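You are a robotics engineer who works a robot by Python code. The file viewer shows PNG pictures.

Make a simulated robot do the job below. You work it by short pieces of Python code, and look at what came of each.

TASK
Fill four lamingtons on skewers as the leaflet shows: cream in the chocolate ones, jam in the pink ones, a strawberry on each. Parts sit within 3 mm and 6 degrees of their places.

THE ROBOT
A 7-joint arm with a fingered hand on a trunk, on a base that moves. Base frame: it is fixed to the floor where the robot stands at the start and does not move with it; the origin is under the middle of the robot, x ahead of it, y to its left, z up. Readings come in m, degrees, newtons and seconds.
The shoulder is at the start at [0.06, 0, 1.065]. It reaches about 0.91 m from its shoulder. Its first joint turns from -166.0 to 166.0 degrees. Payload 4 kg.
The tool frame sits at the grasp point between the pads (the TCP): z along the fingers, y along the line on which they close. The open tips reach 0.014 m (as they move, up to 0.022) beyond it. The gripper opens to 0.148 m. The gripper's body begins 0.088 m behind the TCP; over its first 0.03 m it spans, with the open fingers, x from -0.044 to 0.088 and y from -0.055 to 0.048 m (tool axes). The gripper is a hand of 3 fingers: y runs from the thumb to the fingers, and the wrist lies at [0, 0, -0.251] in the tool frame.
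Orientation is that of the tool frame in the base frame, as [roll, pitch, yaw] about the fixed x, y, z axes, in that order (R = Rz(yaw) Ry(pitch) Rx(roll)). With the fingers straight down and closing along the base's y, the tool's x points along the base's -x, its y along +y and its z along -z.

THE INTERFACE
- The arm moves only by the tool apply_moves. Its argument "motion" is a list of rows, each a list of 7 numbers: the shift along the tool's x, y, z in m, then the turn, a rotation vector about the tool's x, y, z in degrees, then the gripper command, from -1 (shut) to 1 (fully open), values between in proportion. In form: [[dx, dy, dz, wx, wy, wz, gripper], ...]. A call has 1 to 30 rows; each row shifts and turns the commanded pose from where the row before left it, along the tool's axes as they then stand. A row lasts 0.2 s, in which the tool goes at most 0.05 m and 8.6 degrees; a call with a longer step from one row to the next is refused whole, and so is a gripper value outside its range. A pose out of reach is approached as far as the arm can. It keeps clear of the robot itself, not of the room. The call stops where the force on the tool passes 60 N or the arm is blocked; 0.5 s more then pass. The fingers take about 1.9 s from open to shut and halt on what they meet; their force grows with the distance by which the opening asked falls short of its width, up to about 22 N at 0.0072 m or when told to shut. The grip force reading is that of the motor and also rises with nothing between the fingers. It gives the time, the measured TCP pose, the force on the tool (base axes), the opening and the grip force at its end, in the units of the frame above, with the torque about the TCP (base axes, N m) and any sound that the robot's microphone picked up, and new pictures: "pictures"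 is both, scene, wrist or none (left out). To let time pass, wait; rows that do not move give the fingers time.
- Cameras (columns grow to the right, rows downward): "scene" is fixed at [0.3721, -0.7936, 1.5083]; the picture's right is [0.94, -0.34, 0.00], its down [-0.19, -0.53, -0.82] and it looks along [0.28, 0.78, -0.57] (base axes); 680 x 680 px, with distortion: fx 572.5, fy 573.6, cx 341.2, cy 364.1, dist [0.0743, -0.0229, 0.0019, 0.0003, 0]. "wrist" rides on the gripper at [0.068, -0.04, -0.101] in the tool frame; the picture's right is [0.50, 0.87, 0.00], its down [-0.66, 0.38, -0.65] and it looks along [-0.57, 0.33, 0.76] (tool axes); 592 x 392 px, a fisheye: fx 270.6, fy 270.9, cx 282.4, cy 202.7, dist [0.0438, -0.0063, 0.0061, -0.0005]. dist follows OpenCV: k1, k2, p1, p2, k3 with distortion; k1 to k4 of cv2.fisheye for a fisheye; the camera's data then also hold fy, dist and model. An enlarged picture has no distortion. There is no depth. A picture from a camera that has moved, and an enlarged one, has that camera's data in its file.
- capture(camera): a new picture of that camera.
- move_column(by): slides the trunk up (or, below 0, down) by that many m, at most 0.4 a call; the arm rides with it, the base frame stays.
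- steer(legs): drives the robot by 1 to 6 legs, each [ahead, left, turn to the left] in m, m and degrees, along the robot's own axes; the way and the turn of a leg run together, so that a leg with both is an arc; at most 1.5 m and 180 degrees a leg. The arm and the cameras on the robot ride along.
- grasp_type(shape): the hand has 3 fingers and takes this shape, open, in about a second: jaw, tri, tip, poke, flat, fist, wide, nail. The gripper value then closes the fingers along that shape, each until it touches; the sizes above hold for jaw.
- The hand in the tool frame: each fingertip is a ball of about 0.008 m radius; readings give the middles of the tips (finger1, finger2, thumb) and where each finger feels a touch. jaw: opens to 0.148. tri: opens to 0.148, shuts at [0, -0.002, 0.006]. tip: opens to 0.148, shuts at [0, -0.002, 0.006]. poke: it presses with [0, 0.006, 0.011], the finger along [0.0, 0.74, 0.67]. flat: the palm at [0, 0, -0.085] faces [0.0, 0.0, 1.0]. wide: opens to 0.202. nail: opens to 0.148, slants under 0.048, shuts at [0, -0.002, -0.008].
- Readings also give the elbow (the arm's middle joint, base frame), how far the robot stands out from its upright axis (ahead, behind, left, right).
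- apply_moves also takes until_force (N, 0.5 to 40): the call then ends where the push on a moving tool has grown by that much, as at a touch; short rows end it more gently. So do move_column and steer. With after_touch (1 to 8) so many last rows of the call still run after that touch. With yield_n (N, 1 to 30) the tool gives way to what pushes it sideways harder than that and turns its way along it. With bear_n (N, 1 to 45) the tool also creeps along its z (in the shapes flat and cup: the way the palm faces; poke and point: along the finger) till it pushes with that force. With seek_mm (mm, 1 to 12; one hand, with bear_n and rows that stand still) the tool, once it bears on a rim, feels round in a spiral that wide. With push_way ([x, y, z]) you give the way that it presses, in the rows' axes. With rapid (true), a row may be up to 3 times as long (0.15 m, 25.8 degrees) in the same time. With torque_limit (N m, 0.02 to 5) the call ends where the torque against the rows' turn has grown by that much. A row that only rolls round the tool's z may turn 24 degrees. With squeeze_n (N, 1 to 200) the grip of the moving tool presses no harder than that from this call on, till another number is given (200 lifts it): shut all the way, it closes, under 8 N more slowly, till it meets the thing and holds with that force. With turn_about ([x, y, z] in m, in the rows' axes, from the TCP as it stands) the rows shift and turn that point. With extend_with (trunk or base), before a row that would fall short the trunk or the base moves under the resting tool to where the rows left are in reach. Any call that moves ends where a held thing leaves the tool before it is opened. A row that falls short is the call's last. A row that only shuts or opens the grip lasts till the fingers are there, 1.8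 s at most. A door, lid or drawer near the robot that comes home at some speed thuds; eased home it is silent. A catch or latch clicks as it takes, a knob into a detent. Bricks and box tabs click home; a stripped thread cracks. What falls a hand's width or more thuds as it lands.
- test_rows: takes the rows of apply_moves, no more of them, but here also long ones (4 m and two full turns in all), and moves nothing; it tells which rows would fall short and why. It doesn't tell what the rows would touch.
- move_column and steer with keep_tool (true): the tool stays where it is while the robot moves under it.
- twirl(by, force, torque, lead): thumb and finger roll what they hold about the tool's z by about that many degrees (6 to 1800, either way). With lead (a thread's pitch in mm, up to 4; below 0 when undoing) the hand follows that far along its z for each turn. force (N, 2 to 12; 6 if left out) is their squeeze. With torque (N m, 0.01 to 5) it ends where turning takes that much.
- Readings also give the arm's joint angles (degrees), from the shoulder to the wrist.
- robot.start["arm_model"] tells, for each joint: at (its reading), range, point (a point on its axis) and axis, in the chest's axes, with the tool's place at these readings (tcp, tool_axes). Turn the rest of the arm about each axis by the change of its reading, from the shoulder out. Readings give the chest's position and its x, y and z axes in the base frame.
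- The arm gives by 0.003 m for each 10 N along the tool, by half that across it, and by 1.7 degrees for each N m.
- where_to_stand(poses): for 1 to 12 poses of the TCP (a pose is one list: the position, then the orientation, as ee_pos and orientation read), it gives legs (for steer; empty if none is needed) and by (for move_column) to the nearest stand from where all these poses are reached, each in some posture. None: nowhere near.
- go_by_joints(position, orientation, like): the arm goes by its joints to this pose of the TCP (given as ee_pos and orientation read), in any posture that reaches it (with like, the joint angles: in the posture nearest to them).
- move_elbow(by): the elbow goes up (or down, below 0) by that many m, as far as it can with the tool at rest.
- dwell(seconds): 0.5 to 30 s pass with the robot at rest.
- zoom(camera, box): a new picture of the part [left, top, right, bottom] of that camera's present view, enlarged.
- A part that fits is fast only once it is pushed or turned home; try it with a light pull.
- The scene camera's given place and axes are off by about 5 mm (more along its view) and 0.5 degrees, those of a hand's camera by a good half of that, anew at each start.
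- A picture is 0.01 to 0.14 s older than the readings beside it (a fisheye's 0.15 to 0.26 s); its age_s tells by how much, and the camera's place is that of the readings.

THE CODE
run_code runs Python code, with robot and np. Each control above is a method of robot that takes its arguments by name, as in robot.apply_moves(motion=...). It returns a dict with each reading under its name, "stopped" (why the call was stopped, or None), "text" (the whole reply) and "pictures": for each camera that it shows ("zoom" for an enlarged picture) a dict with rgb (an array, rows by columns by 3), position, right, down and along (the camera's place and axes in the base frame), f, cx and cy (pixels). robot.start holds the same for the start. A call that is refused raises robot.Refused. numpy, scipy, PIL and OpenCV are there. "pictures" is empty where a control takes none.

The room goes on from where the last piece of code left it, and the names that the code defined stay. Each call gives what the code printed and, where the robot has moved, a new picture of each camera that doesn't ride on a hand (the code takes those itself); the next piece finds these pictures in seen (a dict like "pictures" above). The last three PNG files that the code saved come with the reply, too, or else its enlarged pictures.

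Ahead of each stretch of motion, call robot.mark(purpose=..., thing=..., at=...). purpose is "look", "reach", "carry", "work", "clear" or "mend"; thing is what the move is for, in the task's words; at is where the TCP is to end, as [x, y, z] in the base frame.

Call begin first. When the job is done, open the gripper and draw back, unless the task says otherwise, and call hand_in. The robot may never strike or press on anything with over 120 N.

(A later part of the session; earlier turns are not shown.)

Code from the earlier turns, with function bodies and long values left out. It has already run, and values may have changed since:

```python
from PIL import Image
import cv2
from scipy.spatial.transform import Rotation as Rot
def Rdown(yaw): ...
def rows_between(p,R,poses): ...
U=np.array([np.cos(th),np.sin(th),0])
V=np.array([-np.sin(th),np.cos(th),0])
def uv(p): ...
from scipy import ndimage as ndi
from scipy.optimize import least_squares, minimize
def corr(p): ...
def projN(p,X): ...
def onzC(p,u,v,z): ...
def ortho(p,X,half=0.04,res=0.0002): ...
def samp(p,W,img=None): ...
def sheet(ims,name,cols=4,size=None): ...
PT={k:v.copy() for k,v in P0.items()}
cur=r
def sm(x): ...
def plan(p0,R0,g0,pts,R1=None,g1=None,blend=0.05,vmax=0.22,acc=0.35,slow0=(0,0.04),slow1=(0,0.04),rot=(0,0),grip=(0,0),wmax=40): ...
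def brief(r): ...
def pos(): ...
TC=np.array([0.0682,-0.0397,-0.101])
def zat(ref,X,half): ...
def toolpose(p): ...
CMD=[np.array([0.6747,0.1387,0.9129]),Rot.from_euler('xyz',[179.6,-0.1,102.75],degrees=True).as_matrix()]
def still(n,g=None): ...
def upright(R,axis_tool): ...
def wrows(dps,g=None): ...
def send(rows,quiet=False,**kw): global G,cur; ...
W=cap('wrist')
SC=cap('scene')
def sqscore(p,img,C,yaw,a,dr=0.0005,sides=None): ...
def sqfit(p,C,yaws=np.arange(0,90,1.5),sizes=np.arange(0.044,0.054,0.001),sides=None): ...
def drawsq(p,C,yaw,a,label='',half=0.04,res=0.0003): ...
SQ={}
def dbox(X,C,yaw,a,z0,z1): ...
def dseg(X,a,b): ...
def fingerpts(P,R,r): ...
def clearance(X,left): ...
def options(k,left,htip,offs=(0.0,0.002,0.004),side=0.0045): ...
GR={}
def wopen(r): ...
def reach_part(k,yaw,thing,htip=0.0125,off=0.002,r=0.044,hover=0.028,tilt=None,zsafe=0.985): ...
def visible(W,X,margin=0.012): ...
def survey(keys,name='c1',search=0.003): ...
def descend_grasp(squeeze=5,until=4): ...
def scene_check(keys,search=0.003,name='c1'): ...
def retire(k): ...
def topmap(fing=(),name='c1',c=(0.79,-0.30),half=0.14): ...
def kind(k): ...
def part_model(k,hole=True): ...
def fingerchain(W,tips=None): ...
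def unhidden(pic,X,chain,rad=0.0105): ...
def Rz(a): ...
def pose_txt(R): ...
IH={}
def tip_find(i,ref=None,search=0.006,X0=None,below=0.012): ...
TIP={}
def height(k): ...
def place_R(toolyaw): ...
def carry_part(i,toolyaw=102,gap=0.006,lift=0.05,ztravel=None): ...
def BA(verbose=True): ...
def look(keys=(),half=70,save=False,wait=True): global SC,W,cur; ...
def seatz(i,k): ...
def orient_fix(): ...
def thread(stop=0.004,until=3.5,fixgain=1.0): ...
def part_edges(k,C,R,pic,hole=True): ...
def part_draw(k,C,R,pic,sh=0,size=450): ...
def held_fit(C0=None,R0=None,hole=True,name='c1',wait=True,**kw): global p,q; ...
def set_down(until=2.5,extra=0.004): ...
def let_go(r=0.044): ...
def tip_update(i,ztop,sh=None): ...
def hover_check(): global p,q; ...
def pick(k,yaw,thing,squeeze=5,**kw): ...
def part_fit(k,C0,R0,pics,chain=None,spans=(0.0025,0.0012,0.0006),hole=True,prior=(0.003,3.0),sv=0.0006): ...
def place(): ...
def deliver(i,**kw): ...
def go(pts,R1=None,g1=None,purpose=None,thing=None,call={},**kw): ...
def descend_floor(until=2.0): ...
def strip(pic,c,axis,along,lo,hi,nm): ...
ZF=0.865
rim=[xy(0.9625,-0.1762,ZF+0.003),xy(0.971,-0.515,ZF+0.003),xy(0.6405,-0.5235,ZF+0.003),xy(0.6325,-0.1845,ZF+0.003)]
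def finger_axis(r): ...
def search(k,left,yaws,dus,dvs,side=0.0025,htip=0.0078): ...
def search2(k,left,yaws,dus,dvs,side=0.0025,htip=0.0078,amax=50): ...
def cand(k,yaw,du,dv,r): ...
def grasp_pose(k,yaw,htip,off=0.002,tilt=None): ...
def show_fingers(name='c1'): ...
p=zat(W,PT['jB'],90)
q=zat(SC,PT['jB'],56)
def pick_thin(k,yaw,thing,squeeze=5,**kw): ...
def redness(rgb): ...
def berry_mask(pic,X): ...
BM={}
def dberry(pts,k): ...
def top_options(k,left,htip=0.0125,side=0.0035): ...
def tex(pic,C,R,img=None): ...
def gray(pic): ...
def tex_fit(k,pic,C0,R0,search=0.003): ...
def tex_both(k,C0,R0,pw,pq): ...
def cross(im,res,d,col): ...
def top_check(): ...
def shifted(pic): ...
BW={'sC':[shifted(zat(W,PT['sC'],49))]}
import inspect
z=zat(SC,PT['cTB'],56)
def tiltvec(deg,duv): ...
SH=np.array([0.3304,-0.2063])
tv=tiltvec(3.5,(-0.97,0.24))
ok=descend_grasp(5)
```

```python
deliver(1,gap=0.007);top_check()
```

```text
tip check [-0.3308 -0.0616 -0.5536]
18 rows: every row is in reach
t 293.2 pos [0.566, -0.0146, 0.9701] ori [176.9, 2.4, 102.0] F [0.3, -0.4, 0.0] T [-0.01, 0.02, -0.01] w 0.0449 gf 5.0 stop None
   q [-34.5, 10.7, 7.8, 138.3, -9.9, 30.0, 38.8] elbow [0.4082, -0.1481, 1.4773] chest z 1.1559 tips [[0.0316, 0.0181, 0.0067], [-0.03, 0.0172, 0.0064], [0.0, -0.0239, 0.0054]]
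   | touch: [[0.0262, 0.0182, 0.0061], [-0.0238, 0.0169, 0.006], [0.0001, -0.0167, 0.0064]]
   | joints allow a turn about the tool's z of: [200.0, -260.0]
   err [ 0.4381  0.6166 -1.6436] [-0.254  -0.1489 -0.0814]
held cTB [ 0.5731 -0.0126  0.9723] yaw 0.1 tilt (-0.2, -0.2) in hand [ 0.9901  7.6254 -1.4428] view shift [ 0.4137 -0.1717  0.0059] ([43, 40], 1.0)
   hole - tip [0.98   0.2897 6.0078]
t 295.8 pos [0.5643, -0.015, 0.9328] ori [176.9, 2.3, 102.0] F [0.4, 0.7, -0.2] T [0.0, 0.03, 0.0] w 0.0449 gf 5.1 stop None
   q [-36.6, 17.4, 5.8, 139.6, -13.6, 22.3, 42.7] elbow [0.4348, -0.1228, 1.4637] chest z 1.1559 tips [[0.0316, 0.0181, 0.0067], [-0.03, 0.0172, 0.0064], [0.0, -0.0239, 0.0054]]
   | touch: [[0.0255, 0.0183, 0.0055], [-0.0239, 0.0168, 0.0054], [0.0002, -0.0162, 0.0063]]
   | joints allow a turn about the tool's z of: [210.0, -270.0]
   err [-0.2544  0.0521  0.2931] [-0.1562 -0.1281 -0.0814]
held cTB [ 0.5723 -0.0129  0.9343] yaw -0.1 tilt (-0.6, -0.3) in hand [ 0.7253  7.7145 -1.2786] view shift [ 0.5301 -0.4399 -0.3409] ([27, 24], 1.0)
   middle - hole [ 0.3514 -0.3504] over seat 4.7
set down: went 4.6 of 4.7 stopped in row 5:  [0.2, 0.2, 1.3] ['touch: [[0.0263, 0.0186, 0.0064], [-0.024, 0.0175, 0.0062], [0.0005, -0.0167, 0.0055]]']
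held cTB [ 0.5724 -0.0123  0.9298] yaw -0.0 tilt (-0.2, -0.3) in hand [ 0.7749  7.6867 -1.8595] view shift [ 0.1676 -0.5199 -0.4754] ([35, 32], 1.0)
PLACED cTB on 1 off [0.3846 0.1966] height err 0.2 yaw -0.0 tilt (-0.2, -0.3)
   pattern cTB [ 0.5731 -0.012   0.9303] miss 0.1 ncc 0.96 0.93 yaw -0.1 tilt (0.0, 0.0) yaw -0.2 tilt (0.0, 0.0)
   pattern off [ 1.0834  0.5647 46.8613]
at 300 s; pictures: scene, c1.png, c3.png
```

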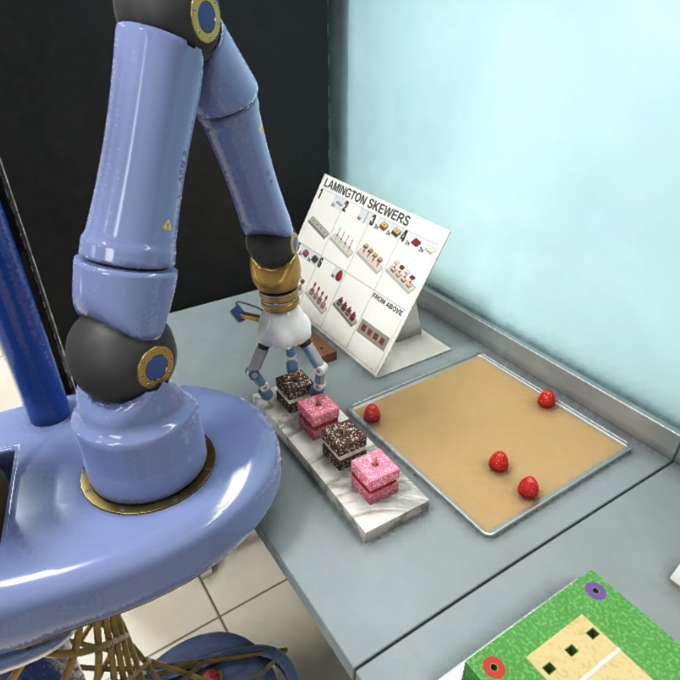

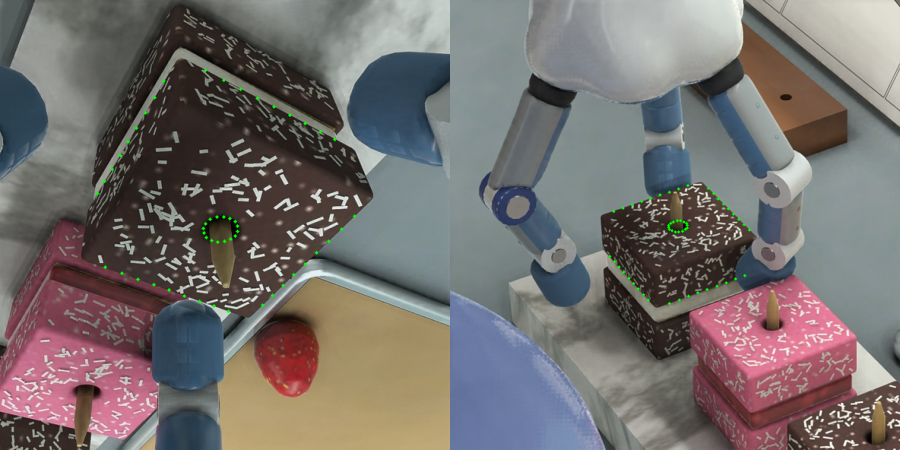

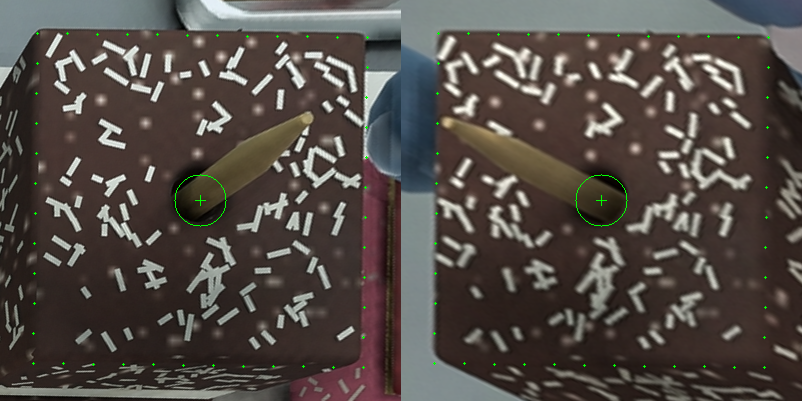

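```python
Image.fromarray(W['rgb']).save('w.png')
zl=robot.zoom(camera='scene',box=[315,260,425,370])['pictures']['zoom'];Image.fromarray(zl['rgb']).save('z.png')
BS={k:zat(SC,PT[k],28) for k in ('sA','sB','sC','sD')};BW['sA']=zat(W,PT['sA'],40)
sheet([BS[k]['rgb'] for k in BS]+[BW['sA']['rgb'],BW['sC']['rgb']],'c2',cols=3,size=450)
print(BW.keys(), type(BM), BM.keys() if hasattr(BM,'keys') else BM)
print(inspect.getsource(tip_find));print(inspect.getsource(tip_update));print(TIP);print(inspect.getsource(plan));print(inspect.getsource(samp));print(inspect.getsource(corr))
```

```text
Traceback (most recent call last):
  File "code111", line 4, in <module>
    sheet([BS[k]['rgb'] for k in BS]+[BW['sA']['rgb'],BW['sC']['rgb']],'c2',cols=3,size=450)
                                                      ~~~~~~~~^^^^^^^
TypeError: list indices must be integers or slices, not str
at 300 s; pictures: w.png, z.png
```

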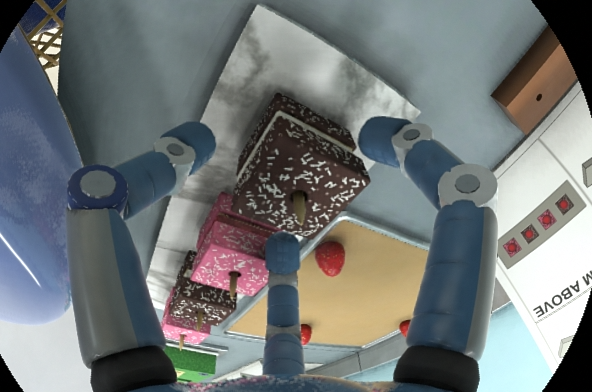

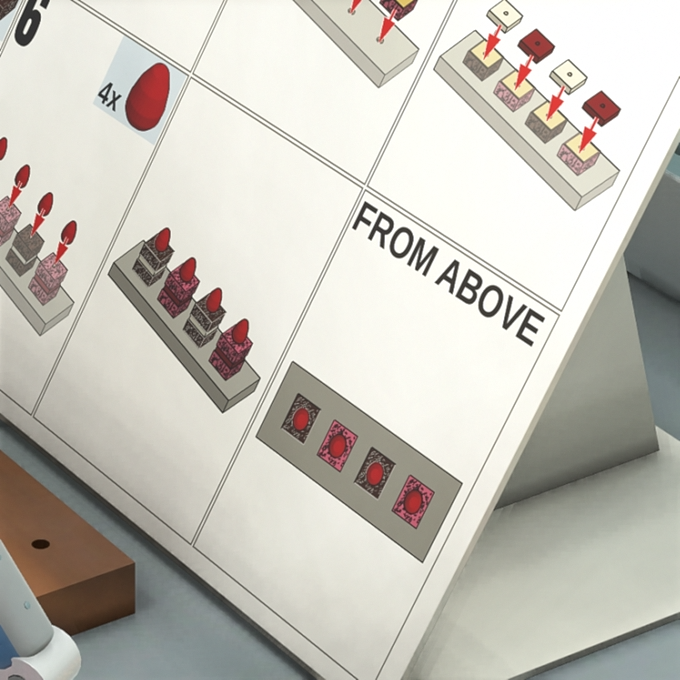

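```python
print({k:(type(v),len(v)) for k,v in BW.items()})
ims=[BS[k]['rgb'] for k in BS]+[BW['sA']['rgb']]+[x['rgb'] for x in BW['sC'] if isinstance(x,dict)]
sheet(ims,'c2',cols=3,size=450)
print(type(BM), BM.keys() if hasattr(BM,'keys') else BM)
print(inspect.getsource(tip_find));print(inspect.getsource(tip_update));print(TIP);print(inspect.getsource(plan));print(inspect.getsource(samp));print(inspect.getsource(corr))
```

```text
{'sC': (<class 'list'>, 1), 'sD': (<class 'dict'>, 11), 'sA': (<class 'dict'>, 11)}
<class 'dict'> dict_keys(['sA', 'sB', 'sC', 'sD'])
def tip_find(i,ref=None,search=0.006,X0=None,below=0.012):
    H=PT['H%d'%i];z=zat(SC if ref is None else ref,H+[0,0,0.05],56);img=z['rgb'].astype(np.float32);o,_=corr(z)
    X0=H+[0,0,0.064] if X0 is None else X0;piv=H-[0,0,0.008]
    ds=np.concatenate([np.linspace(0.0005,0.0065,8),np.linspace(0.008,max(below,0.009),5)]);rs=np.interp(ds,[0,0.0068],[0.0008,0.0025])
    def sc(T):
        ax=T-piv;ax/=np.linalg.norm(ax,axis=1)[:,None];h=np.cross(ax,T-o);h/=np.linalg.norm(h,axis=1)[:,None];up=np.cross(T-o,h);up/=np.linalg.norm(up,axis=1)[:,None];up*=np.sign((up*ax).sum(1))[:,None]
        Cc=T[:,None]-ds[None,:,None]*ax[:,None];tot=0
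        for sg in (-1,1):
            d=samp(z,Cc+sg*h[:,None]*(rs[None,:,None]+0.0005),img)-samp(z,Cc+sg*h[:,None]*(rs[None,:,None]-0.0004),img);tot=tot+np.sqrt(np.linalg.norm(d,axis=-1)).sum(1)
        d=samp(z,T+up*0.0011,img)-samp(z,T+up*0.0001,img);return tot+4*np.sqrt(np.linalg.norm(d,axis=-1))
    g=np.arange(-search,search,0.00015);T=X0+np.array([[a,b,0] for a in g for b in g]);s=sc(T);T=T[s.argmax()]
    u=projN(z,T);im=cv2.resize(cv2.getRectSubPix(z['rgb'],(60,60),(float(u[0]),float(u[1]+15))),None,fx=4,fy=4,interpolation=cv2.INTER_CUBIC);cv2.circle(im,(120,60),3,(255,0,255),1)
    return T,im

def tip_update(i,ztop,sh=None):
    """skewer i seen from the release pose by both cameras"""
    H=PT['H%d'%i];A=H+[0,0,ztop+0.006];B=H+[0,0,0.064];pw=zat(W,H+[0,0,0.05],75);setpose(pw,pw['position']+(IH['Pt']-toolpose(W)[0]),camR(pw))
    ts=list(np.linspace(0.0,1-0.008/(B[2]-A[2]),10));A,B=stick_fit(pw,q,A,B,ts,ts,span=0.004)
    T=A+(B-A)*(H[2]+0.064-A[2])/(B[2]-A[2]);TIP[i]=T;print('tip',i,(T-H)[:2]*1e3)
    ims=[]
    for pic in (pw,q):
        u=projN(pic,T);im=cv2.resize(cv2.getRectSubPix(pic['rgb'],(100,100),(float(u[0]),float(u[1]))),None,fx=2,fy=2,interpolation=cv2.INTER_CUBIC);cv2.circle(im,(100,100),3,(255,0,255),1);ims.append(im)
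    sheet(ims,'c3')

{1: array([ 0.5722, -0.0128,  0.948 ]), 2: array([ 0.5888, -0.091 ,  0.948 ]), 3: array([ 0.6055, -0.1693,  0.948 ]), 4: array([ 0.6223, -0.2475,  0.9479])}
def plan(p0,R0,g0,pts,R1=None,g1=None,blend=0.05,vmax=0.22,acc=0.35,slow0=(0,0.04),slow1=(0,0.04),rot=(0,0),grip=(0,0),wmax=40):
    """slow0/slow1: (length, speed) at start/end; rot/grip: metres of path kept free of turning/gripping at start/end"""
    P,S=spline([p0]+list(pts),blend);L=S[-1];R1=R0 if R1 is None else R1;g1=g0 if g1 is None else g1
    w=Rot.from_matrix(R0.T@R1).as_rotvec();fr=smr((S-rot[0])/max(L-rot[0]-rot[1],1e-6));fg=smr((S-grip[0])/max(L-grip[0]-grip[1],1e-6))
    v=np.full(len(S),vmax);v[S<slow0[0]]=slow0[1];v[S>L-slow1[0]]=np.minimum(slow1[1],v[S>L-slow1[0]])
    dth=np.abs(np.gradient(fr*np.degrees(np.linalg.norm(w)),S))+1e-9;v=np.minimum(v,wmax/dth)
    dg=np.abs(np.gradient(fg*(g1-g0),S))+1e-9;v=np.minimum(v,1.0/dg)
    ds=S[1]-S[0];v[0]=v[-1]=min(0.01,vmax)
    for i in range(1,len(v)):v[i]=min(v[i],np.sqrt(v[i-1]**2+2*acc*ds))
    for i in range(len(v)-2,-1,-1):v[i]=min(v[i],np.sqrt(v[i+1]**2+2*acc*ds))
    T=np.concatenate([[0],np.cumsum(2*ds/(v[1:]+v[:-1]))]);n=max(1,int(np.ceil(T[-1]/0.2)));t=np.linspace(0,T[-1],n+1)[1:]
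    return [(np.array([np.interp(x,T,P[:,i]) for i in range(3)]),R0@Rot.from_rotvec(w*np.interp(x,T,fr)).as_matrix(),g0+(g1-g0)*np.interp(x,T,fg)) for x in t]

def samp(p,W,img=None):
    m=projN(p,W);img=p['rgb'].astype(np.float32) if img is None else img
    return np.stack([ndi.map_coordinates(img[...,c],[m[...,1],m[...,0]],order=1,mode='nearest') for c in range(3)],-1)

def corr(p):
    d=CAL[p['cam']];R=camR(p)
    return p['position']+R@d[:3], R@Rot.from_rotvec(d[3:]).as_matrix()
at 300 s; pictures: c2.png
```

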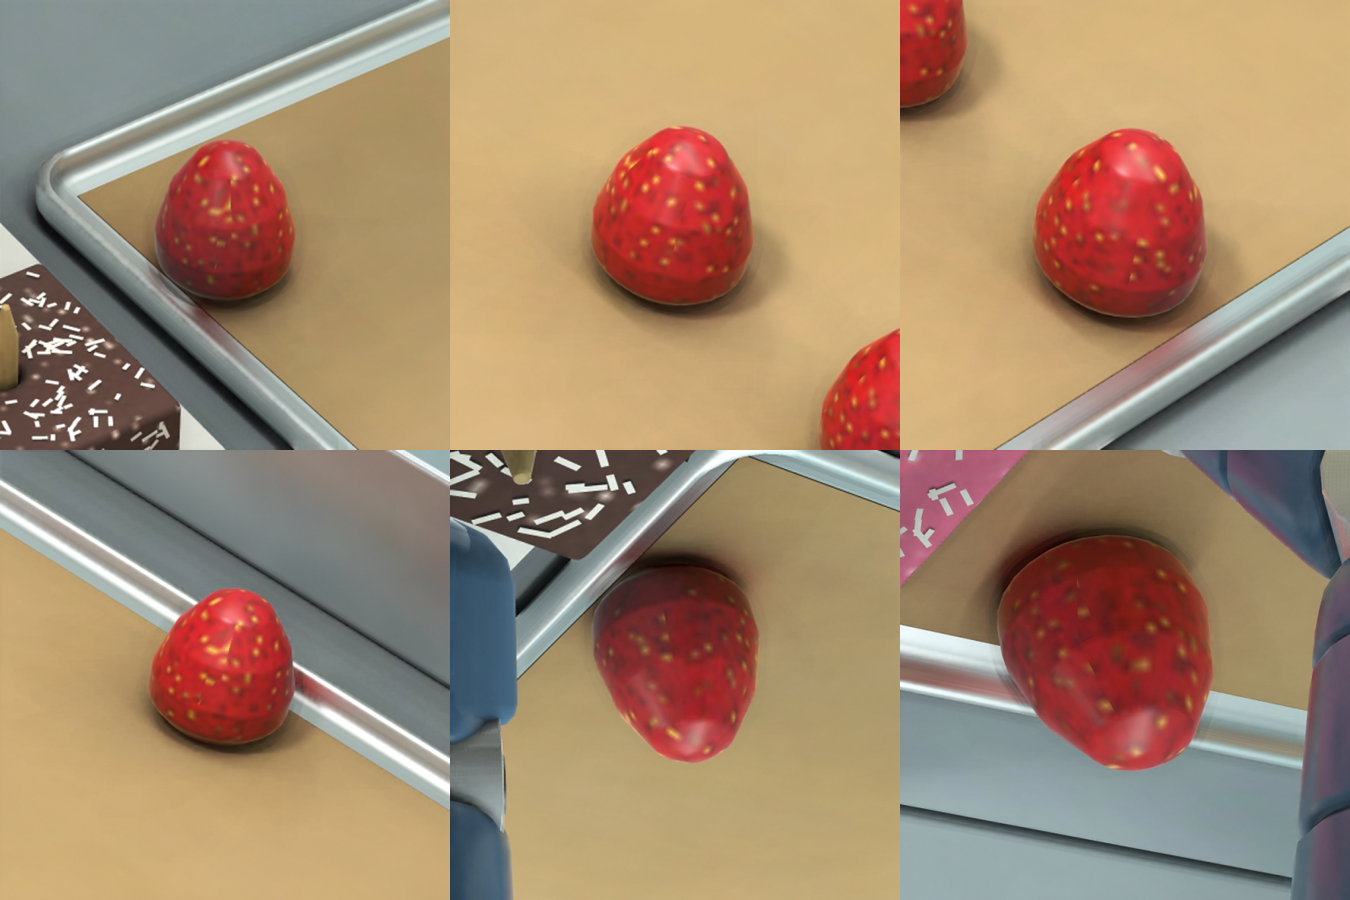

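```python
def berry_contour(pic,X,n=72,thr=0.19):
    m=berry_mask(pic,X);c=max(cv2.findContours(m.astype(np.uint8),cv2.RETR_EXTERNAL,cv2.CHAIN_APPROX_NONE)[0],key=len)[:,0].astype(float)
    cs=ndi.gaussian_filter1d(c,5,axis=0,mode='wrap');t=np.gradient(cs,axis=0);nn=np.stack([t[:,1],-t[:,0]],1);nn/=np.linalg.norm(nn,axis=1)[:,None]+1e-9
    if ((cs-cs.mean(0))*nn).sum()<0:nn=-nn
    red=redness(pic['rgb']);s=np.arange(-7,7.01,0.25);Q=cs[:,None]+s[None,:,None]*nn[:,None]
    v=ndi.map_coordinates(red,[Q[...,1],Q[...,0]],order=1,mode='nearest');v=ndi.gaussian_filter1d(v,3,axis=0,mode='wrap');d=-ndi.gaussian_filter1d(v,4,axis=1,order=1,mode='nearest')
    e=cs+s[d.argmax(1)][:,None]*nn;return ndi.gaussian_filter1d(e,2,axis=0,mode='wrap')
def support_planes(pic,e,n=60):
    o,R=corr(pic);out=[]
    for a in np.arange(n)*2*np.pi/n:
        d=np.array([np.cos(a),np.sin(a)]);h=(e@d).max()
        m=np.array([d[0],d[1],(d@[pic['cx'],pic['cy']]-h)/pic['f']]);out.append(R@m/np.linalg.norm(m))
    return o,np.array(out)
def hsup(m,ax,prof):
    c=m@ax;s=np.sqrt(np.maximum(1-c*c,0));return (s[:,None]*prof[None,:,0]+c[:,None]*prof[None,:,1]).max(1)
OB=[(k,BS[k]) for k in BS]+[('sA',BW['sA']),('sC',BW['sC'][0])]
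EDG=[berry_contour(pic,PT[k]+[0,0,0.003]) for k,pic in OB];PL=[support_planes(pic,e) for (k,pic),e in zip(OB,EDG)]
zk=np.array([0,0.003,0.006,0.009,0.012,0.015,0.018,0.021,0.024,0.027,0.030,0.032,0.034]);r0=np.array([9,13,15,15.5,15.5,15,14,13,11.5,10,7,5,2])*1e-3
ks=list(BS)
def unpack(x):return {k:np.array([x[2*i],x[2*i+1],ZF+x[8]]) for i,k in enumerate(ks)},np.stack([x[10:],zk*x[9]],1)
def res(x):
    B,prof=unpack(x);r=[hsup(m,np.array([0,0,1.]),prof)-m@(o-B[k]) for (k,_),(o,m) in zip(OB,PL)]
    return np.concatenate(r+[np.diff(x[10:],2)*0.05,[x[8]*3]])*1e3
x0=np.concatenate([np.concatenate([PT[k][:2] for k in ks]),[0,1],r0]);s=least_squares(res,x0,x_scale=np.r_[np.full(9,1e-3),0.03,np.full(len(r0),1e-3)],loss='soft_l1',f_scale=0.2)
BB,PROF=unpack(s.x);print({k:(BB[k]-[*PT[k][:2],ZF])*1e3 for k in ks});print((PROF*1e3).round(1));print(np.std(res(s.x)[:360].reshape(6,60),axis=1))
ims=[]
for (k,pic),e in zip(OB,EDG):
    im=pic['rgb'].copy()
    for u in e[::6]:cv2.circle(im,(int(round(u[0])),int(round(u[1]))),1,(0,255,255),-1)
    for r_,z_ in PROF:
        a=np.linspace(0,2*np.pi,40);X=BB[k]+np.stack([r_*np.cos(a),r_*np.sin(a),0*a+z_],1)
        for u in projN(pic,X):cv2.circle(im,(int(round(u[0])),int(round(u[1]))),1,(0,255,0),-1)
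    ims.append(im)
sheet(ims,'c2',cols=3,size=450)
```

```text
{'sA': array([1.1447, 3.1685, 0.0008]), 'sB': array([0.208 , 1.9542, 0.0008]), 'sC': array([-0.2851,  1.6724,  0.0008]), 'sD': array([2.0884, 3.5233, 0.0008])}
[[ 9.8  0. ]
 [13.5  2.8]
 [14.6  5.6]
 [14.9  8.5]
 [14.5 11.3]
 [14.2 14.1]
 [13.4 16.9]
 [12.7 19.7]
 [11.3 22.6]
 [ 9.5 25.4]
 [ 7.9 28.2]
 [ 6.3 30.1]
 [ 3.7 31.9]]
[0.5877 0.1353 0.3419 0.1261 0.9087 1.1259]
at 300 s; pictures: c2.png
```

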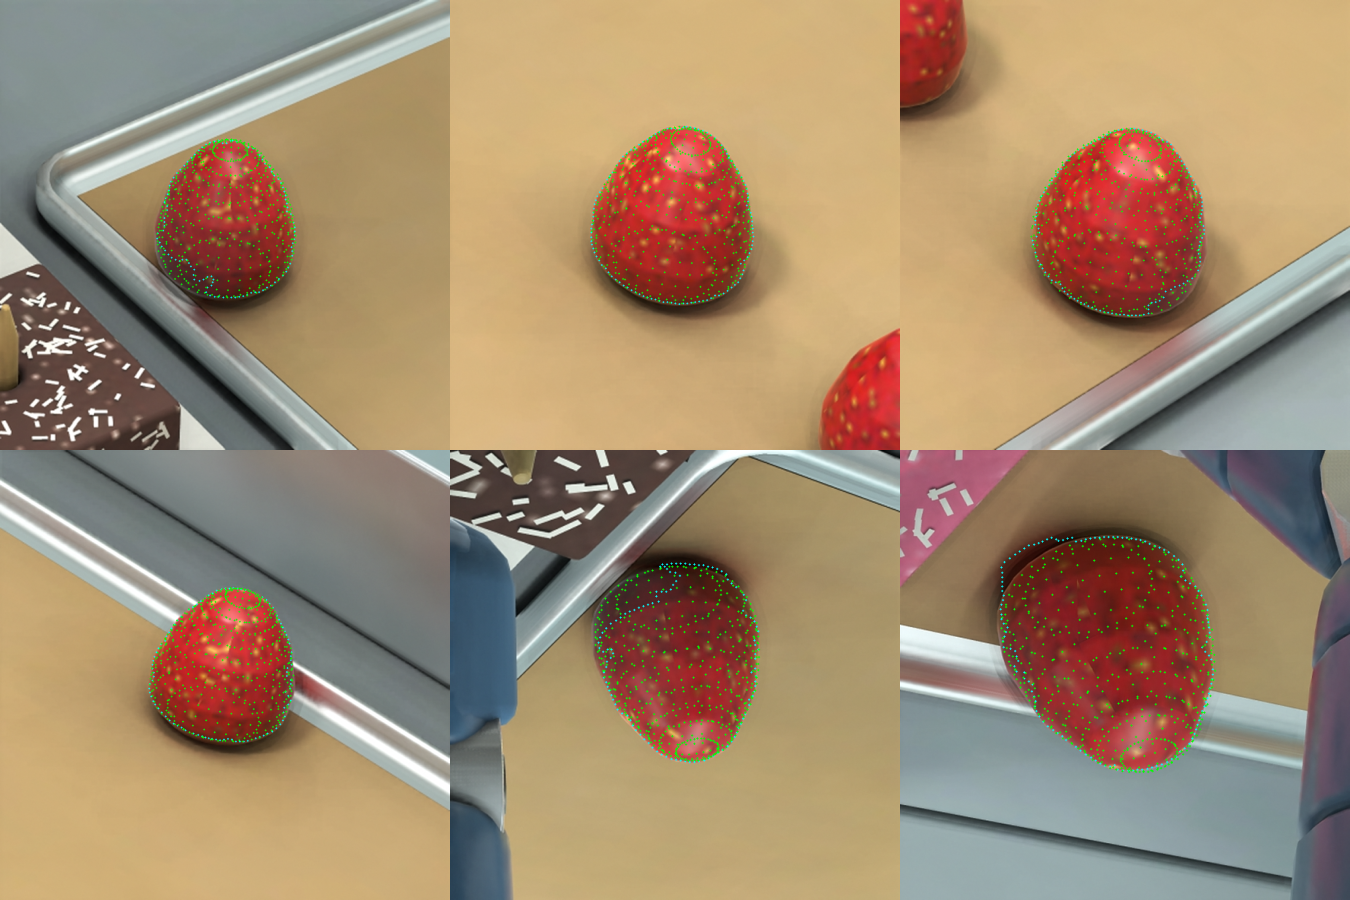

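```python
from scipy.spatial import ConvexHull
def berry_pts(B,ax,prof,n=64):
    e1=np.cross(ax,[0,1,0]);e1/=np.linalg.norm(e1);e2=np.cross(ax,e1);a=np.arange(n)*2*np.pi/n
    return (B+prof[:,None,1,None]*ax+prof[:,None,0,None]*(np.cos(a)[None,:,None]*e1+np.sin(a)[None,:,None]*e2)).reshape(-1,3)
def berry_sil(pic,B,ax,prof,n=80):
    X=berry_pts(B,ax,prof);u=projN(pic,X);h=ConvexHull(u).vertices;h=np.r_[h,h[0]];L=np.r_[0,np.cumsum(np.linalg.norm(np.diff(u[h],axis=0),axis=1))];t=(np.arange(n)+0.5)*L[-1]/n
    Xs=np.stack([np.interp(t,L,X[h][:,j]) for j in range(3)],1);us=projN(pic,Xs);i=np.searchsorted(L,t)-1;d=u[h[i+1]]-u[h[i]];d/=np.linalg.norm(d,axis=1)[:,None];nn=np.stack([d[:,1],-d[:,0]],1)
    if ((us-us.mean(0))*nn).sum()<0:nn=-nn
    return Xs,us,nn
def berry_edges(pic,B,ax,prof,span,chain=None):
    o,R=corr(pic);X,u,nn=berry_sil(pic,B,ax,prof);ppm=pic['f']/((B-o)@R[:,2]);img=pic['rgb'].astype(np.float32)
    s=np.arange(-span-0.0004,span+0.0004,0.00005);t=np.stack([-nn[:,1],nn[:,0]],1);L=np.linspace(-0.0007,0.0007,7)
    Q=u[:,None,None]+ppm*(s[None,:,None,None]*nn[:,None,None]+L[None,None,:,None]*t[:,None,None])
    v=np.median(np.stack([ndi.map_coordinates(img[...,c],[Q[...,1],Q[...,0]],order=1,mode='nearest') for c in range(3)],-1),axis=2)
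    d=ndi.gaussian_filter1d(v,3.5,axis=1,order=1,mode='nearest');g=np.linalg.norm(d,axis=-1)*((d[...,0]-0.9*d[...,1]-0.3*d[...,2])<0)
    g=g*np.exp(-0.5*(s/span/1.2)**2);i=g.argmax(1);ok=g.max(1)>0.6
    ok&=(u>8).all(1)&(u[:,0]<img.shape[1]-8)&(u[:,1]<img.shape[0]-8)
    if chain is not None:ok&=unhidden(pic,X,chain)
    e=u+ppm*s[i][:,None]*nn;m=np.concatenate([nn,((nn@[pic['cx'],pic['cy']]-(e*nn).sum(1))/pic['f'])[:,None]],1);m/=np.linalg.norm(m,axis=1)[:,None]
    return o,(m@R.T)[ok],e[ok]
Z1=np.array([0,0,1.])
zk=np.array([0,0.0015,0.003,0.005,0.007,0.009,0.012,0.015,0.018,0.021,0.024,0.027,0.029,0.031,0.0325]);PROF=np.stack([np.interp(zk,PROF[:,1],PROF[:,0]),zk],1);PROF[-1,0]=0.002
def fit_profile(spans=(0.0012,0.0007,0.0005)):
    global BB,PROF
    for span in spans:
        E=[berry_edges(pic,BB[k],Z1,PROF,span) for k,pic in OB];zk=PROF[:,1].copy()
        def un(x):return {k:np.array([x[2*i],x[2*i+1],ZF]) for i,k in enumerate(ks)},np.stack([x[15:],zk*x[14]],1)
        def res(x):
            B,prof=un(x);sh=[np.zeros(3)]*4+[x[8:11],x[11:14]]
            return np.concatenate([hsup(m,Z1,prof)-m@(o+s_-B[k]) for (k,_),(o,m,e),s_ in zip(OB,E,sh)]+[np.diff(x[15:],2)*0.03,x[8:14]*0.4])*1e3
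        x0=np.r_[np.concatenate([BB[k][:2] for k in ks]),np.zeros(6),1,PROF[:,0]];s=least_squares(res,x0,x_scale=np.r_[np.full(14,1e-3),0.03,np.full(len(zk),1e-3)],loss='cauchy',f_scale=0.15)
        BB,PROF=un(s.x)
    print([len(e[1]) for e in E],(np.abs(res(s.x))<0.25).mean(),s.x[8:14]*1e3);return E
E=fit_profile();print((PROF*1e3).round(1).tolist());print({k:uv(BB[k]) for k in ks})
def berry_draw(pic,B,ax,size=450,e=None):
    im=pic['rgb'].copy();_,u,_=berry_sil(pic,B,ax,PROF,48)
    for x in u:cv2.circle(im,(int(round(x[0])),int(round(x[1]))),2,(0,255,0),-1)
    return cv2.resize(im,(size,size),interpolation=cv2.INTER_AREA)
sheet([berry_draw(pic,BB[k],Z1) for k,pic in OB],'c2',cols=3)
```

```text
[80, 80, 80, 80, 80, 80] 0.9158316633266533 [-0.8228  0.4613  0.1775  0.6643 -0.1715  0.1967]
[[10.2, 0.0], [12.6, 1.5], [14.0, 3.0], [14.6, 5.1], [14.7, 7.1], [14.9, 9.1], [14.6, 12.2], [13.8, 15.2], [12.9, 18.3], [12.1, 21.3], [10.2, 24.4], [8.4, 27.4], [7.1, 29.5], [4.4, 31.5], [1.7, 33.0]]
{'sA': array([ 0.6537, -0.2314]), 'sB': array([ 0.7514, -0.4323]), 'sC': array([ 0.7487, -0.4935]), 'sD': array([ 0.9394, -0.3634])}
at 300 s; pictures: c2.png
```

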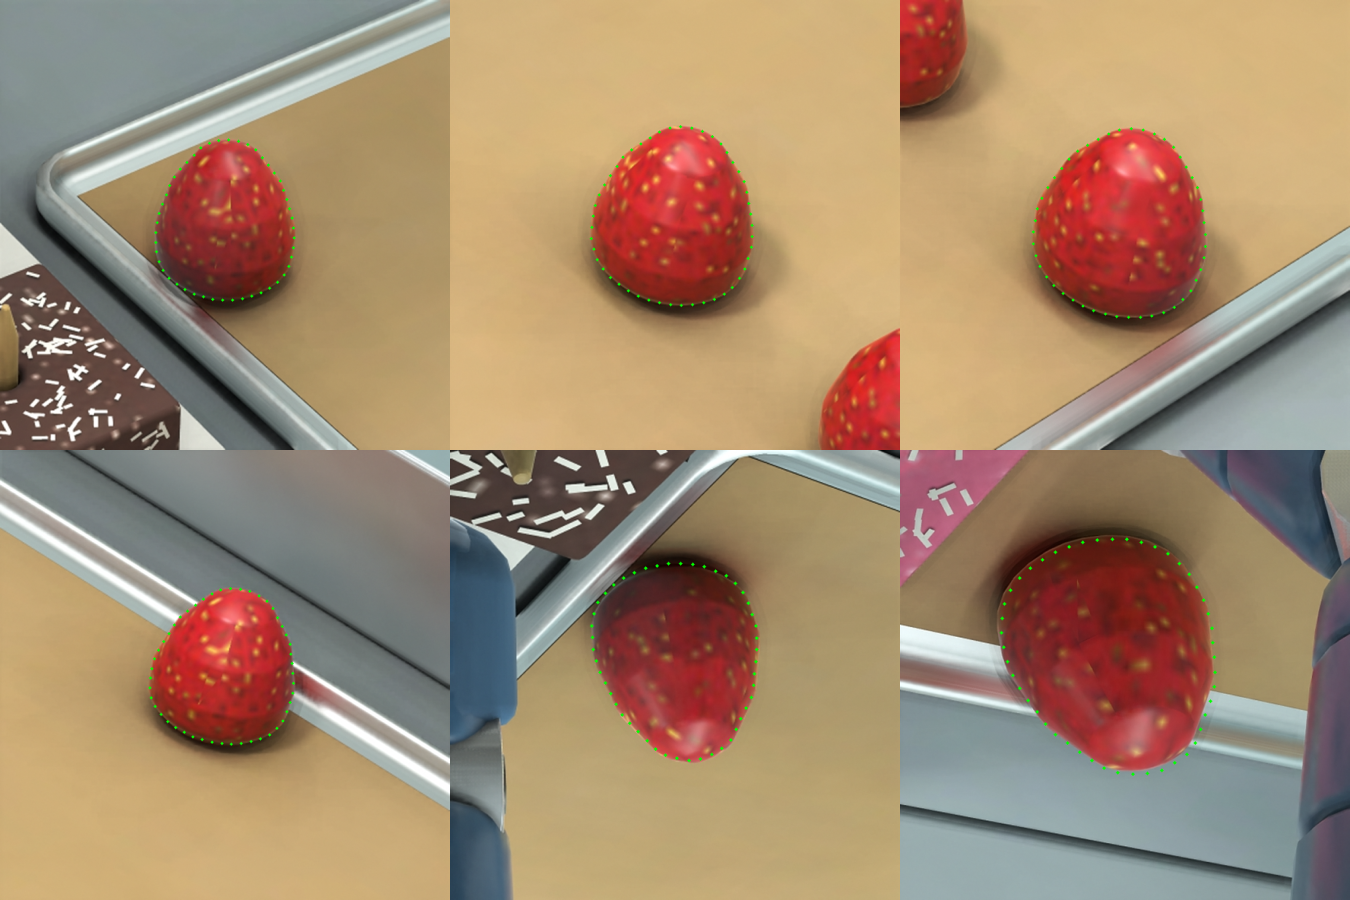

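```python
for k in ks:PT[k]=BB[k]+[0,0,0.013]
zs_=zat(SC,BB['sA'],56);zw=zat(W,BB['sA'],80);ims=[]
for pic in (zw,zs_):
    c=BB['sA']+[0,0,0.004];st=0.0002;im=ortho(pic,c,0.05,st).copy();n=im.shape[0]//2
    def px(Y):return (int(round(n-(Y-c)@V/st)),int(round(n-(Y-c)@U/st)))
    cv2.circle(im,px(c),int(0.015/st),(0,255,0),1)
    for a in (0,120,240):
        for r_ in (0.030,0.0225):cv2.circle(im,px(c+r_*(np.cos(np.radians(a))*U+np.sin(np.radians(a))*V)),int(0.008/st),(0,0,255),1)
    cv2.line(im,px(rim[2]),px(rim[3]),(255,0,255),1)
    ims.append(im)
sheet(ims,'c2')
```

```text
at 300 s; pictures: c2.png
```

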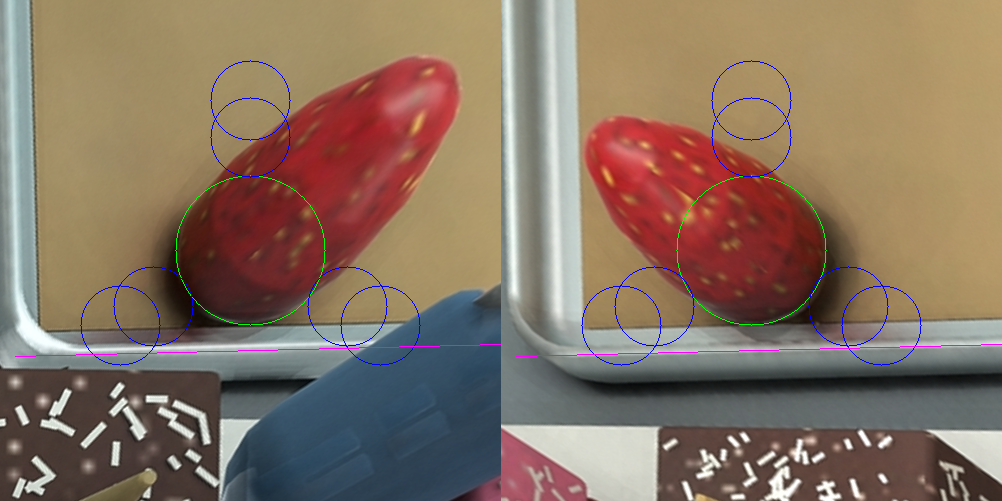

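```python
def berry_fit(B0,ax0,pics,chain=None,spans=(0.0025,0.0012,0.0006),prior=(0.003,3.0),sv=0.0006,pz=None):
    B=np.array(B0,float);ax=np.array(ax0,float);sh=np.zeros(3);x=np.zeros(8);hc=0.012
    def un(x):
        a=ax0+np.array([x[3],x[4],0]);a=a/np.linalg.norm(a);return B0+hc*ax0+x[:3]-hc*a,a,x[5:8]
    for span in spans:
        E=[berry_edges(pic,B-(sh if pic['cam']=='wrist' else 0),ax,PROF,span,None if chain is None else chain) for pic in pics]
        def raw(x):
            B,a,s_=un(x);return np.concatenate([hsup(m,a,PROF)-m@(o+(s_ if pic['cam']=='wrist' else 0)-B) for pic,(o,m,e) in zip(pics,E)])
        sc=max(span/3,0.00025)
        def res(x):
            r=raw(x)/sc;return np.concatenate([np.sign(r)*np.sqrt(np.log1p(r*r))*sc/0.0004,(x[:3]-x[5:8])/prior[0],x[3:5]/np.radians(prior[1]),x[5:8]/sv,[x[2]/pz if pz else 0]])
        x=least_squares(res,x,x_scale=1e-3).x;B,ax,sh=un(x)
    return B,ax,sh,([len(e[1]) for e in E],round(float((np.abs(raw(x))<0.0004).mean()),2))
def axtxt(ax):return 'tilt (%.1f, %.1f)'%tuple(np.degrees(ax[:2]))
def berry_views(B):
    global p,q
    p=zat(W,B+[0,0,0.015],70);q=zat(SC,B+[0,0,0.015],36)
def berry_sheet(B,ax,sh,name):sheet([berry_draw(p,B-sh,ax),berry_draw(q,B,ax)],name)
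def berry_hover():
    k=GR['k'];look();berry_views(BB[k]);B,ax,sh,info=berry_fit(BB[k],Z1,[p,q],fingerchain(W),spans=(0.002,0.001,0.0006),prior=(0.002,1.0),sv=0.001,pz=0.0005)
    print('hover',k,'fit - map',(B-BB[k])*1e3,axtxt(ax),'shift',sh*1e3,info);berry_sheet(B,ax,sh,'c2')
    if info[1]<0.75 or info[0][0]<30 or np.linalg.norm(B-BB[k])>0.002:raise RuntimeError('berry not where expected')
    GR.update(B=B,sh=sh);OB.append((k,p))
reach_part('sA',42,'strawberry',htip=0.014,off=0.0,r=0.030,hover=0.026,zsafe=0.975)
berry_hover();Image.fromarray(W['rgb']).save('w.png')
```

```text
13 rows: every row is in reach
t 302.5 pos [0.687, -0.0813, 0.911] ori [179.7, 0.0, 41.8] F [0.5, -0.3, -1.0] T [0.0, -0.03, 0.01] w 0.0437 gf 0.0 stop None
   q [-23.8, 29.1, -5.1, 123.4, 4.8, 27.6, 63.3] elbow [0.5123, -0.1303, 1.4339] chest z 1.1559 tips [[0.026, 0.0157, 0.0059], [-0.0262, 0.0152, 0.0058], [-0.0003, -0.029, 0.0058]]
   | joints allow a turn about the tool's z of: [160.0, -300.0]
   err [-1.6952  0.1532  0.    ] [-0.2233 -0.2003 -0.2   ]
hover sA fit - map [-0.0592 -0.1043  0.0605] tilt (-0.0, -0.2) shift [ 0.5532 -0.6545 -0.8053] ([80, 57], 0.91)
at 303 s; pictures: scene, c2.png, w.png
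```

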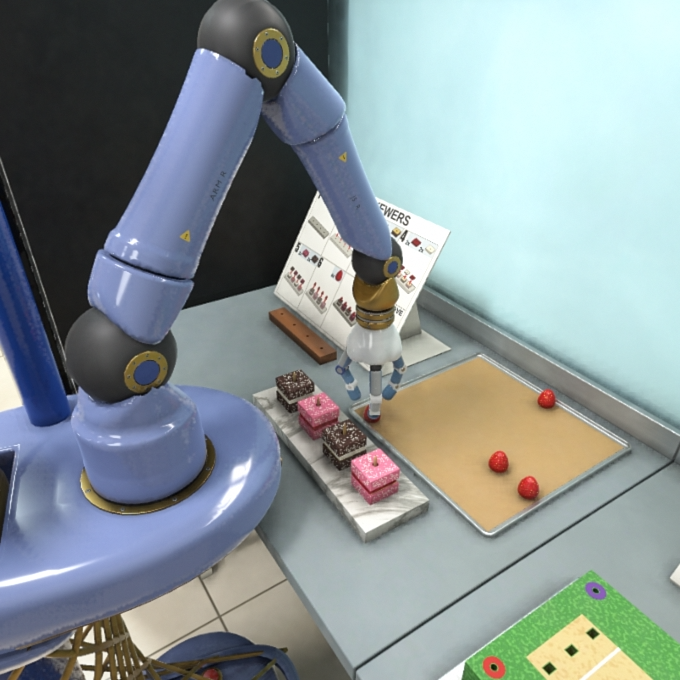

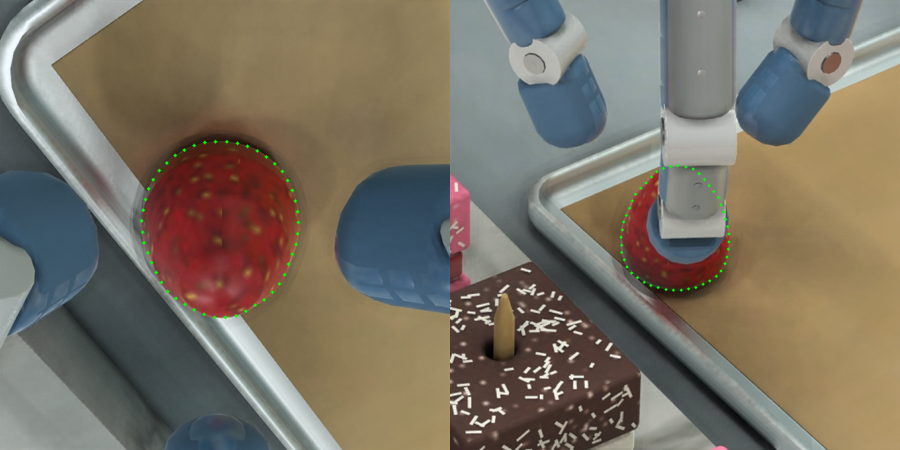

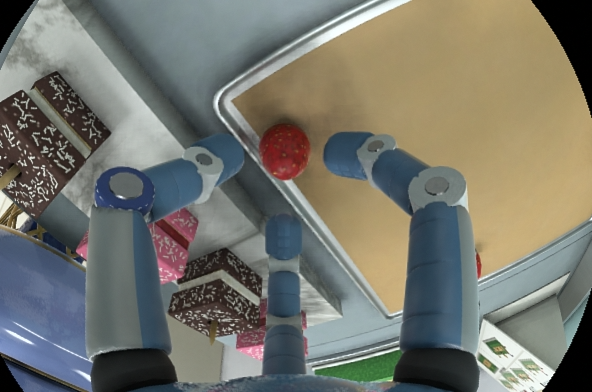

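```python
def berry_held(B0=None,ax0=None,wait=True,name='c1',**kw):
    look(wait=wait);Pt,Rt=toolpose(W)
    if B0 is None:B0=Pt+Rt@IH['B'];ax0=Rt@IH['ax'];kw.setdefault('prior',(0.001,2.0));kw.setdefault('spans',(0.0018,0.001,0.0006))
    berry_views(B0);B,ax,sh,info=berry_fit(B0,ax0,[p,q],fingerchain(W),**kw);Pt=Pt+sh
    IH.update(B=Rt.T@(B-Pt),ax=Rt.T@ax,Bw=B,axw=ax,Pt=Pt,Rt=Rt)
    print('held',GR['k'],B,axtxt(ax),'in hand',IH['B']*1e3,'view shift',sh*1e3,info);berry_sheet(B,ax,sh,name);return B,ax
def berry_grasp(squeeze=4,until=3):
    k=GR['k'];PT[k]=GR['B']+[0,0,0.013];P,R=grasp_pose(k,GR['yaw'],GR['htip'],GR['off'],GR['tilt']);d=P-(toolpose(W)[0]+GR['sh']*[1,1,0.5]);print('down by',d*1e3)
    robot.mark(purpose='reach',thing='strawberry',at=list(map(float,P)))
    n=6;lat=np.array([d[0],d[1],0]);f=np.diff(np.concatenate([[0],sm(np.arange(1,n+1)/3)]))
    r=send(wrows([lat*f[i]+[0,0,d[2]/n] for i in range(n)]),until_force=until,quiet=True)
    if r['stopped']:brief(r);raise RuntimeError('touch on the way down')
    send(still(1,-1),squeeze_n=squeeze);berry_held(GR['B'],Z1,wait=False,prior=(0.002,2.0))
berry_grasp()
```

```text
down by [  1.0553   0.0612 -26.286 ]
t 306.0 pos [0.6909, -0.0818, 0.8872] ori [179.5, 0.0, 41.9] F [0.2, 0.4, 0.2] T [-0.01, 0.01, -0.05] w 0.0237 gf 3.0 stop None
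   q [-23.1, 33.1, -4.5, 122.9, 5.4, 23.9, 62.6] elbow [0.5309, -0.1223, 1.4181] chest z 1.1559 tips [[0.0173, 0.0096, 0.0061], [-0.0177, 0.0103, 0.0061], [-0.0002, -0.0196, 0.0054]]
   | mean force: [0.04, -0.14, 0.22]
   | touch: [[0.0124, 0.0058, 0.0078], [-0.0127, 0.0059, 0.0068], [-0.0001, -0.0126, 0.0071]]
   | joints allow a turn about the tool's z of: [160.0, -300.0]
   err [ 1.7428 -0.4616  2.486 ] [-0.3719 -0.3342 -0.1   ]
held sA [ 0.6901 -0.0818  0.8653] tilt (-0.3, -0.8) in hand [-0.2589 -0.2039 21.1718] view shift [-0.1827 -0.091  -0.1621] ([50, 31], 0.95)
at 306 s; pictures: scene, c1.png
```

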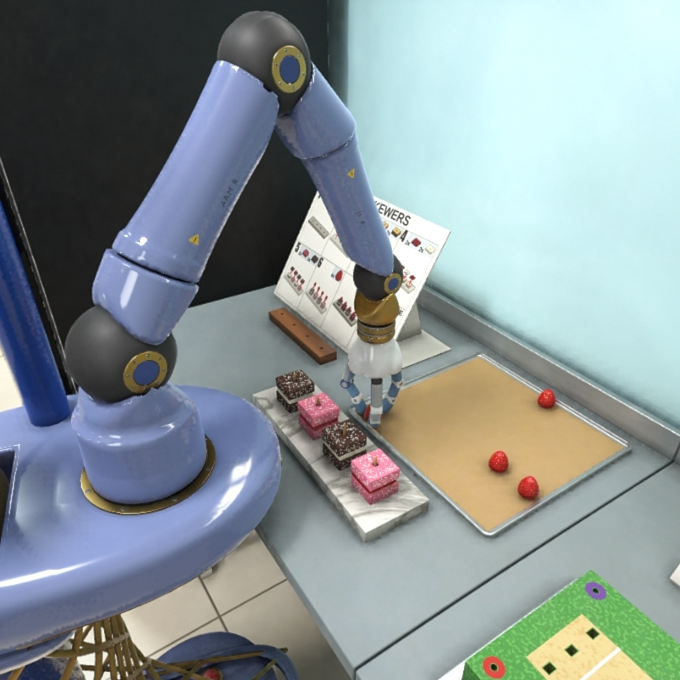

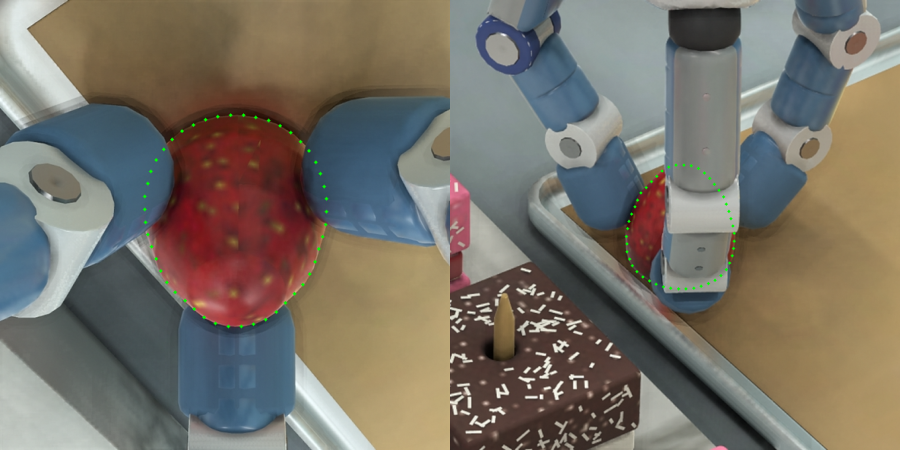

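```python
def berry_carry(i,toolyaw=102,gap=0.006,zt=None,blend=0.05):
    k=GR['k'];GR['i']=i;R=upright(Rdown(toolyaw),IH['ax']);tgt=TIP[i]+[0,0,gap]-R@IH['B']
    zt=tgt[2]+0.018 if zt is None else zt
    a=CMD[0].copy();a[2]=zt-0.004;b=tgt.copy();b[2]=zt
    go([a,b,tgt],R,None,'carry','strawberry',blend=[blend,0.02],slow0=(0.012,0.04),slow1=(0.005,0.04),rot=(0.03,0.025),vmax=0.2)
    B,ax=berry_held();print('   hole - tip',(B-TIP[i])*1e3)
T,im=tip_find(1);print((T-TIP[1])*1e3)
IH['ax']=IH['Rt'].T@(0.5*(IH['axw']+Z1));IH['ax']/=np.linalg.norm(IH['ax'])
berry_carry(1)
```

```text
[-0.4808 -0.3616 -0.5536]
14 rows: every row is in reach
t 309.3 pos [0.5719, -0.0122, 0.9758] ori [179.1, 0.6, 101.8] F [0.7, -0.2, -0.2] T [-0.02, 0.02, -0.02] w 0.0229 gf 3.2 stop None
   q [-29.8, 11.5, 10.3, 135.7, -5.5, 32.6, 32.8] elbow [0.4147, -0.1506, 1.4784] chest z 1.1559 tips [[0.0173, 0.0096, 0.0061], [-0.0177, 0.0103, 0.0061], [-0.0002, -0.0196, 0.0054]]
   | touch: [[0.0139, 0.0067, 0.0065], [-0.0136, 0.0054, 0.0077], [-0.0002, -0.0127, 0.0068]]
   | joints allow a turn about the tool's z of: [150.0, -260.0]
   err [-0.1976  0.2066  0.6471] [-0.1949 -0.3212 -0.1959]
held sA [ 0.5728 -0.0117  0.9551] tilt (-0.2, -0.3) in hand [ 0.0931 -0.134  20.9168] view shift [ 0.3339 -0.014   0.251 ] ([49, 47], 0.96)
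   hole - tip [0.6267 1.0856 7.0794]
at 310 s; pictures: scene, c1.png
```

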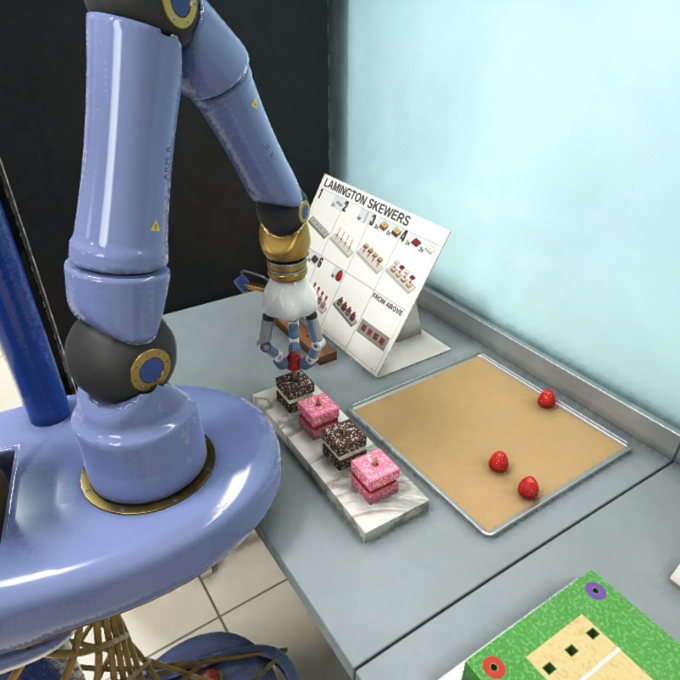

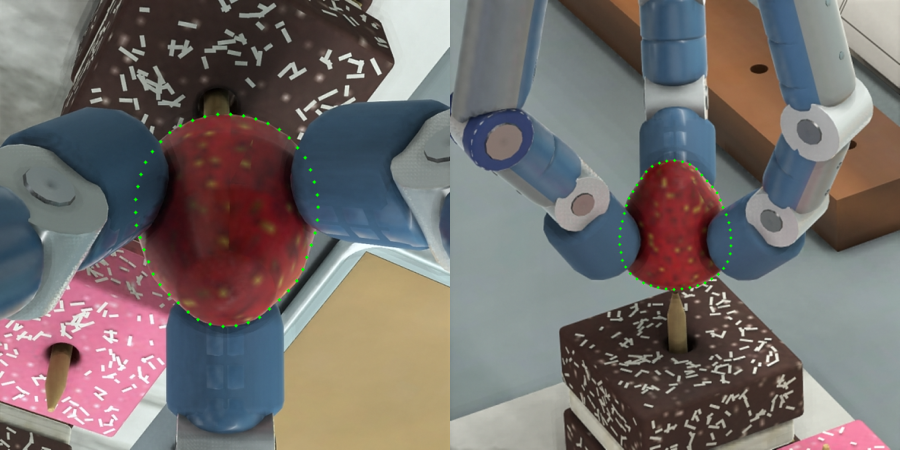

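```python
ZTOP=0.9300
def berry_down(until=2.5,extra=0.003):
    i=GR['i'];H=PT['H%d'%i];B=IH['Bw'];d=0.5*(TIP[i]+H)-B;d[2]=0;h=B[2]-ZTOP
    robot.mark(purpose='carry',thing='strawberry',at=list(map(float,IH['Pt']+d-[0,0,h])))
    n=int(np.ceil((h-0.004-0.004)/0.004));m=int(np.ceil((0.004+extra)/0.0015));z0=pos()[2]
    r=send(wrows([d*0.6-[0,0,0.0015],d*0.4-[0,0,0.0025]]+[[0,0,-(h-0.008)/n]]*n+[[0,0,-0.0015]]*m),until_force=until,quiet=True)
    print('down: went',round((z0-pos()[2])*1e3,1),'of',round(h*1e3,1),r['stopped'],r['ft_force'],[l for l in r['text'].split('\n') if l.startswith(('touch','sound'))])
    B,ax=berry_held();print('   off',(B-H)[:2]*1e3,'over cake',round((B[2]-ZTOP)*1e3,1));print([l for l in cur['text'].split('\n') if l.startswith(('mean','sound'))])
    return bool(r['stopped']) and B[2]-ZTOP<0.0012
print(berry_down())
```

```text
down: went 23.8 of 25.1 stopped in row 12: the force on the tool changed by as much as was asked; the commanded pose now lies on the row's line, as far along as the tool got [0.5, 0.2, 1.7] ['touch: [[0.0129, 0.0058, 0.0068], [-0.0126, 0.0056, 0.0082], [-0.0004, -0.013, 0.0071]]']
held sA [ 0.5726 -0.0141  0.9306] tilt (0.2, -0.4) in hand [ 0.1804 -0.2972 20.6626] view shift [-0.284  -0.2416 -0.3155] ([49, 48], 0.96)
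   off [ 0.549 -1.547] over cake 0.6
['mean force: [0.3, 0.26, 1.1]']
True
at 313 s; pictures: scene, c1.png
```

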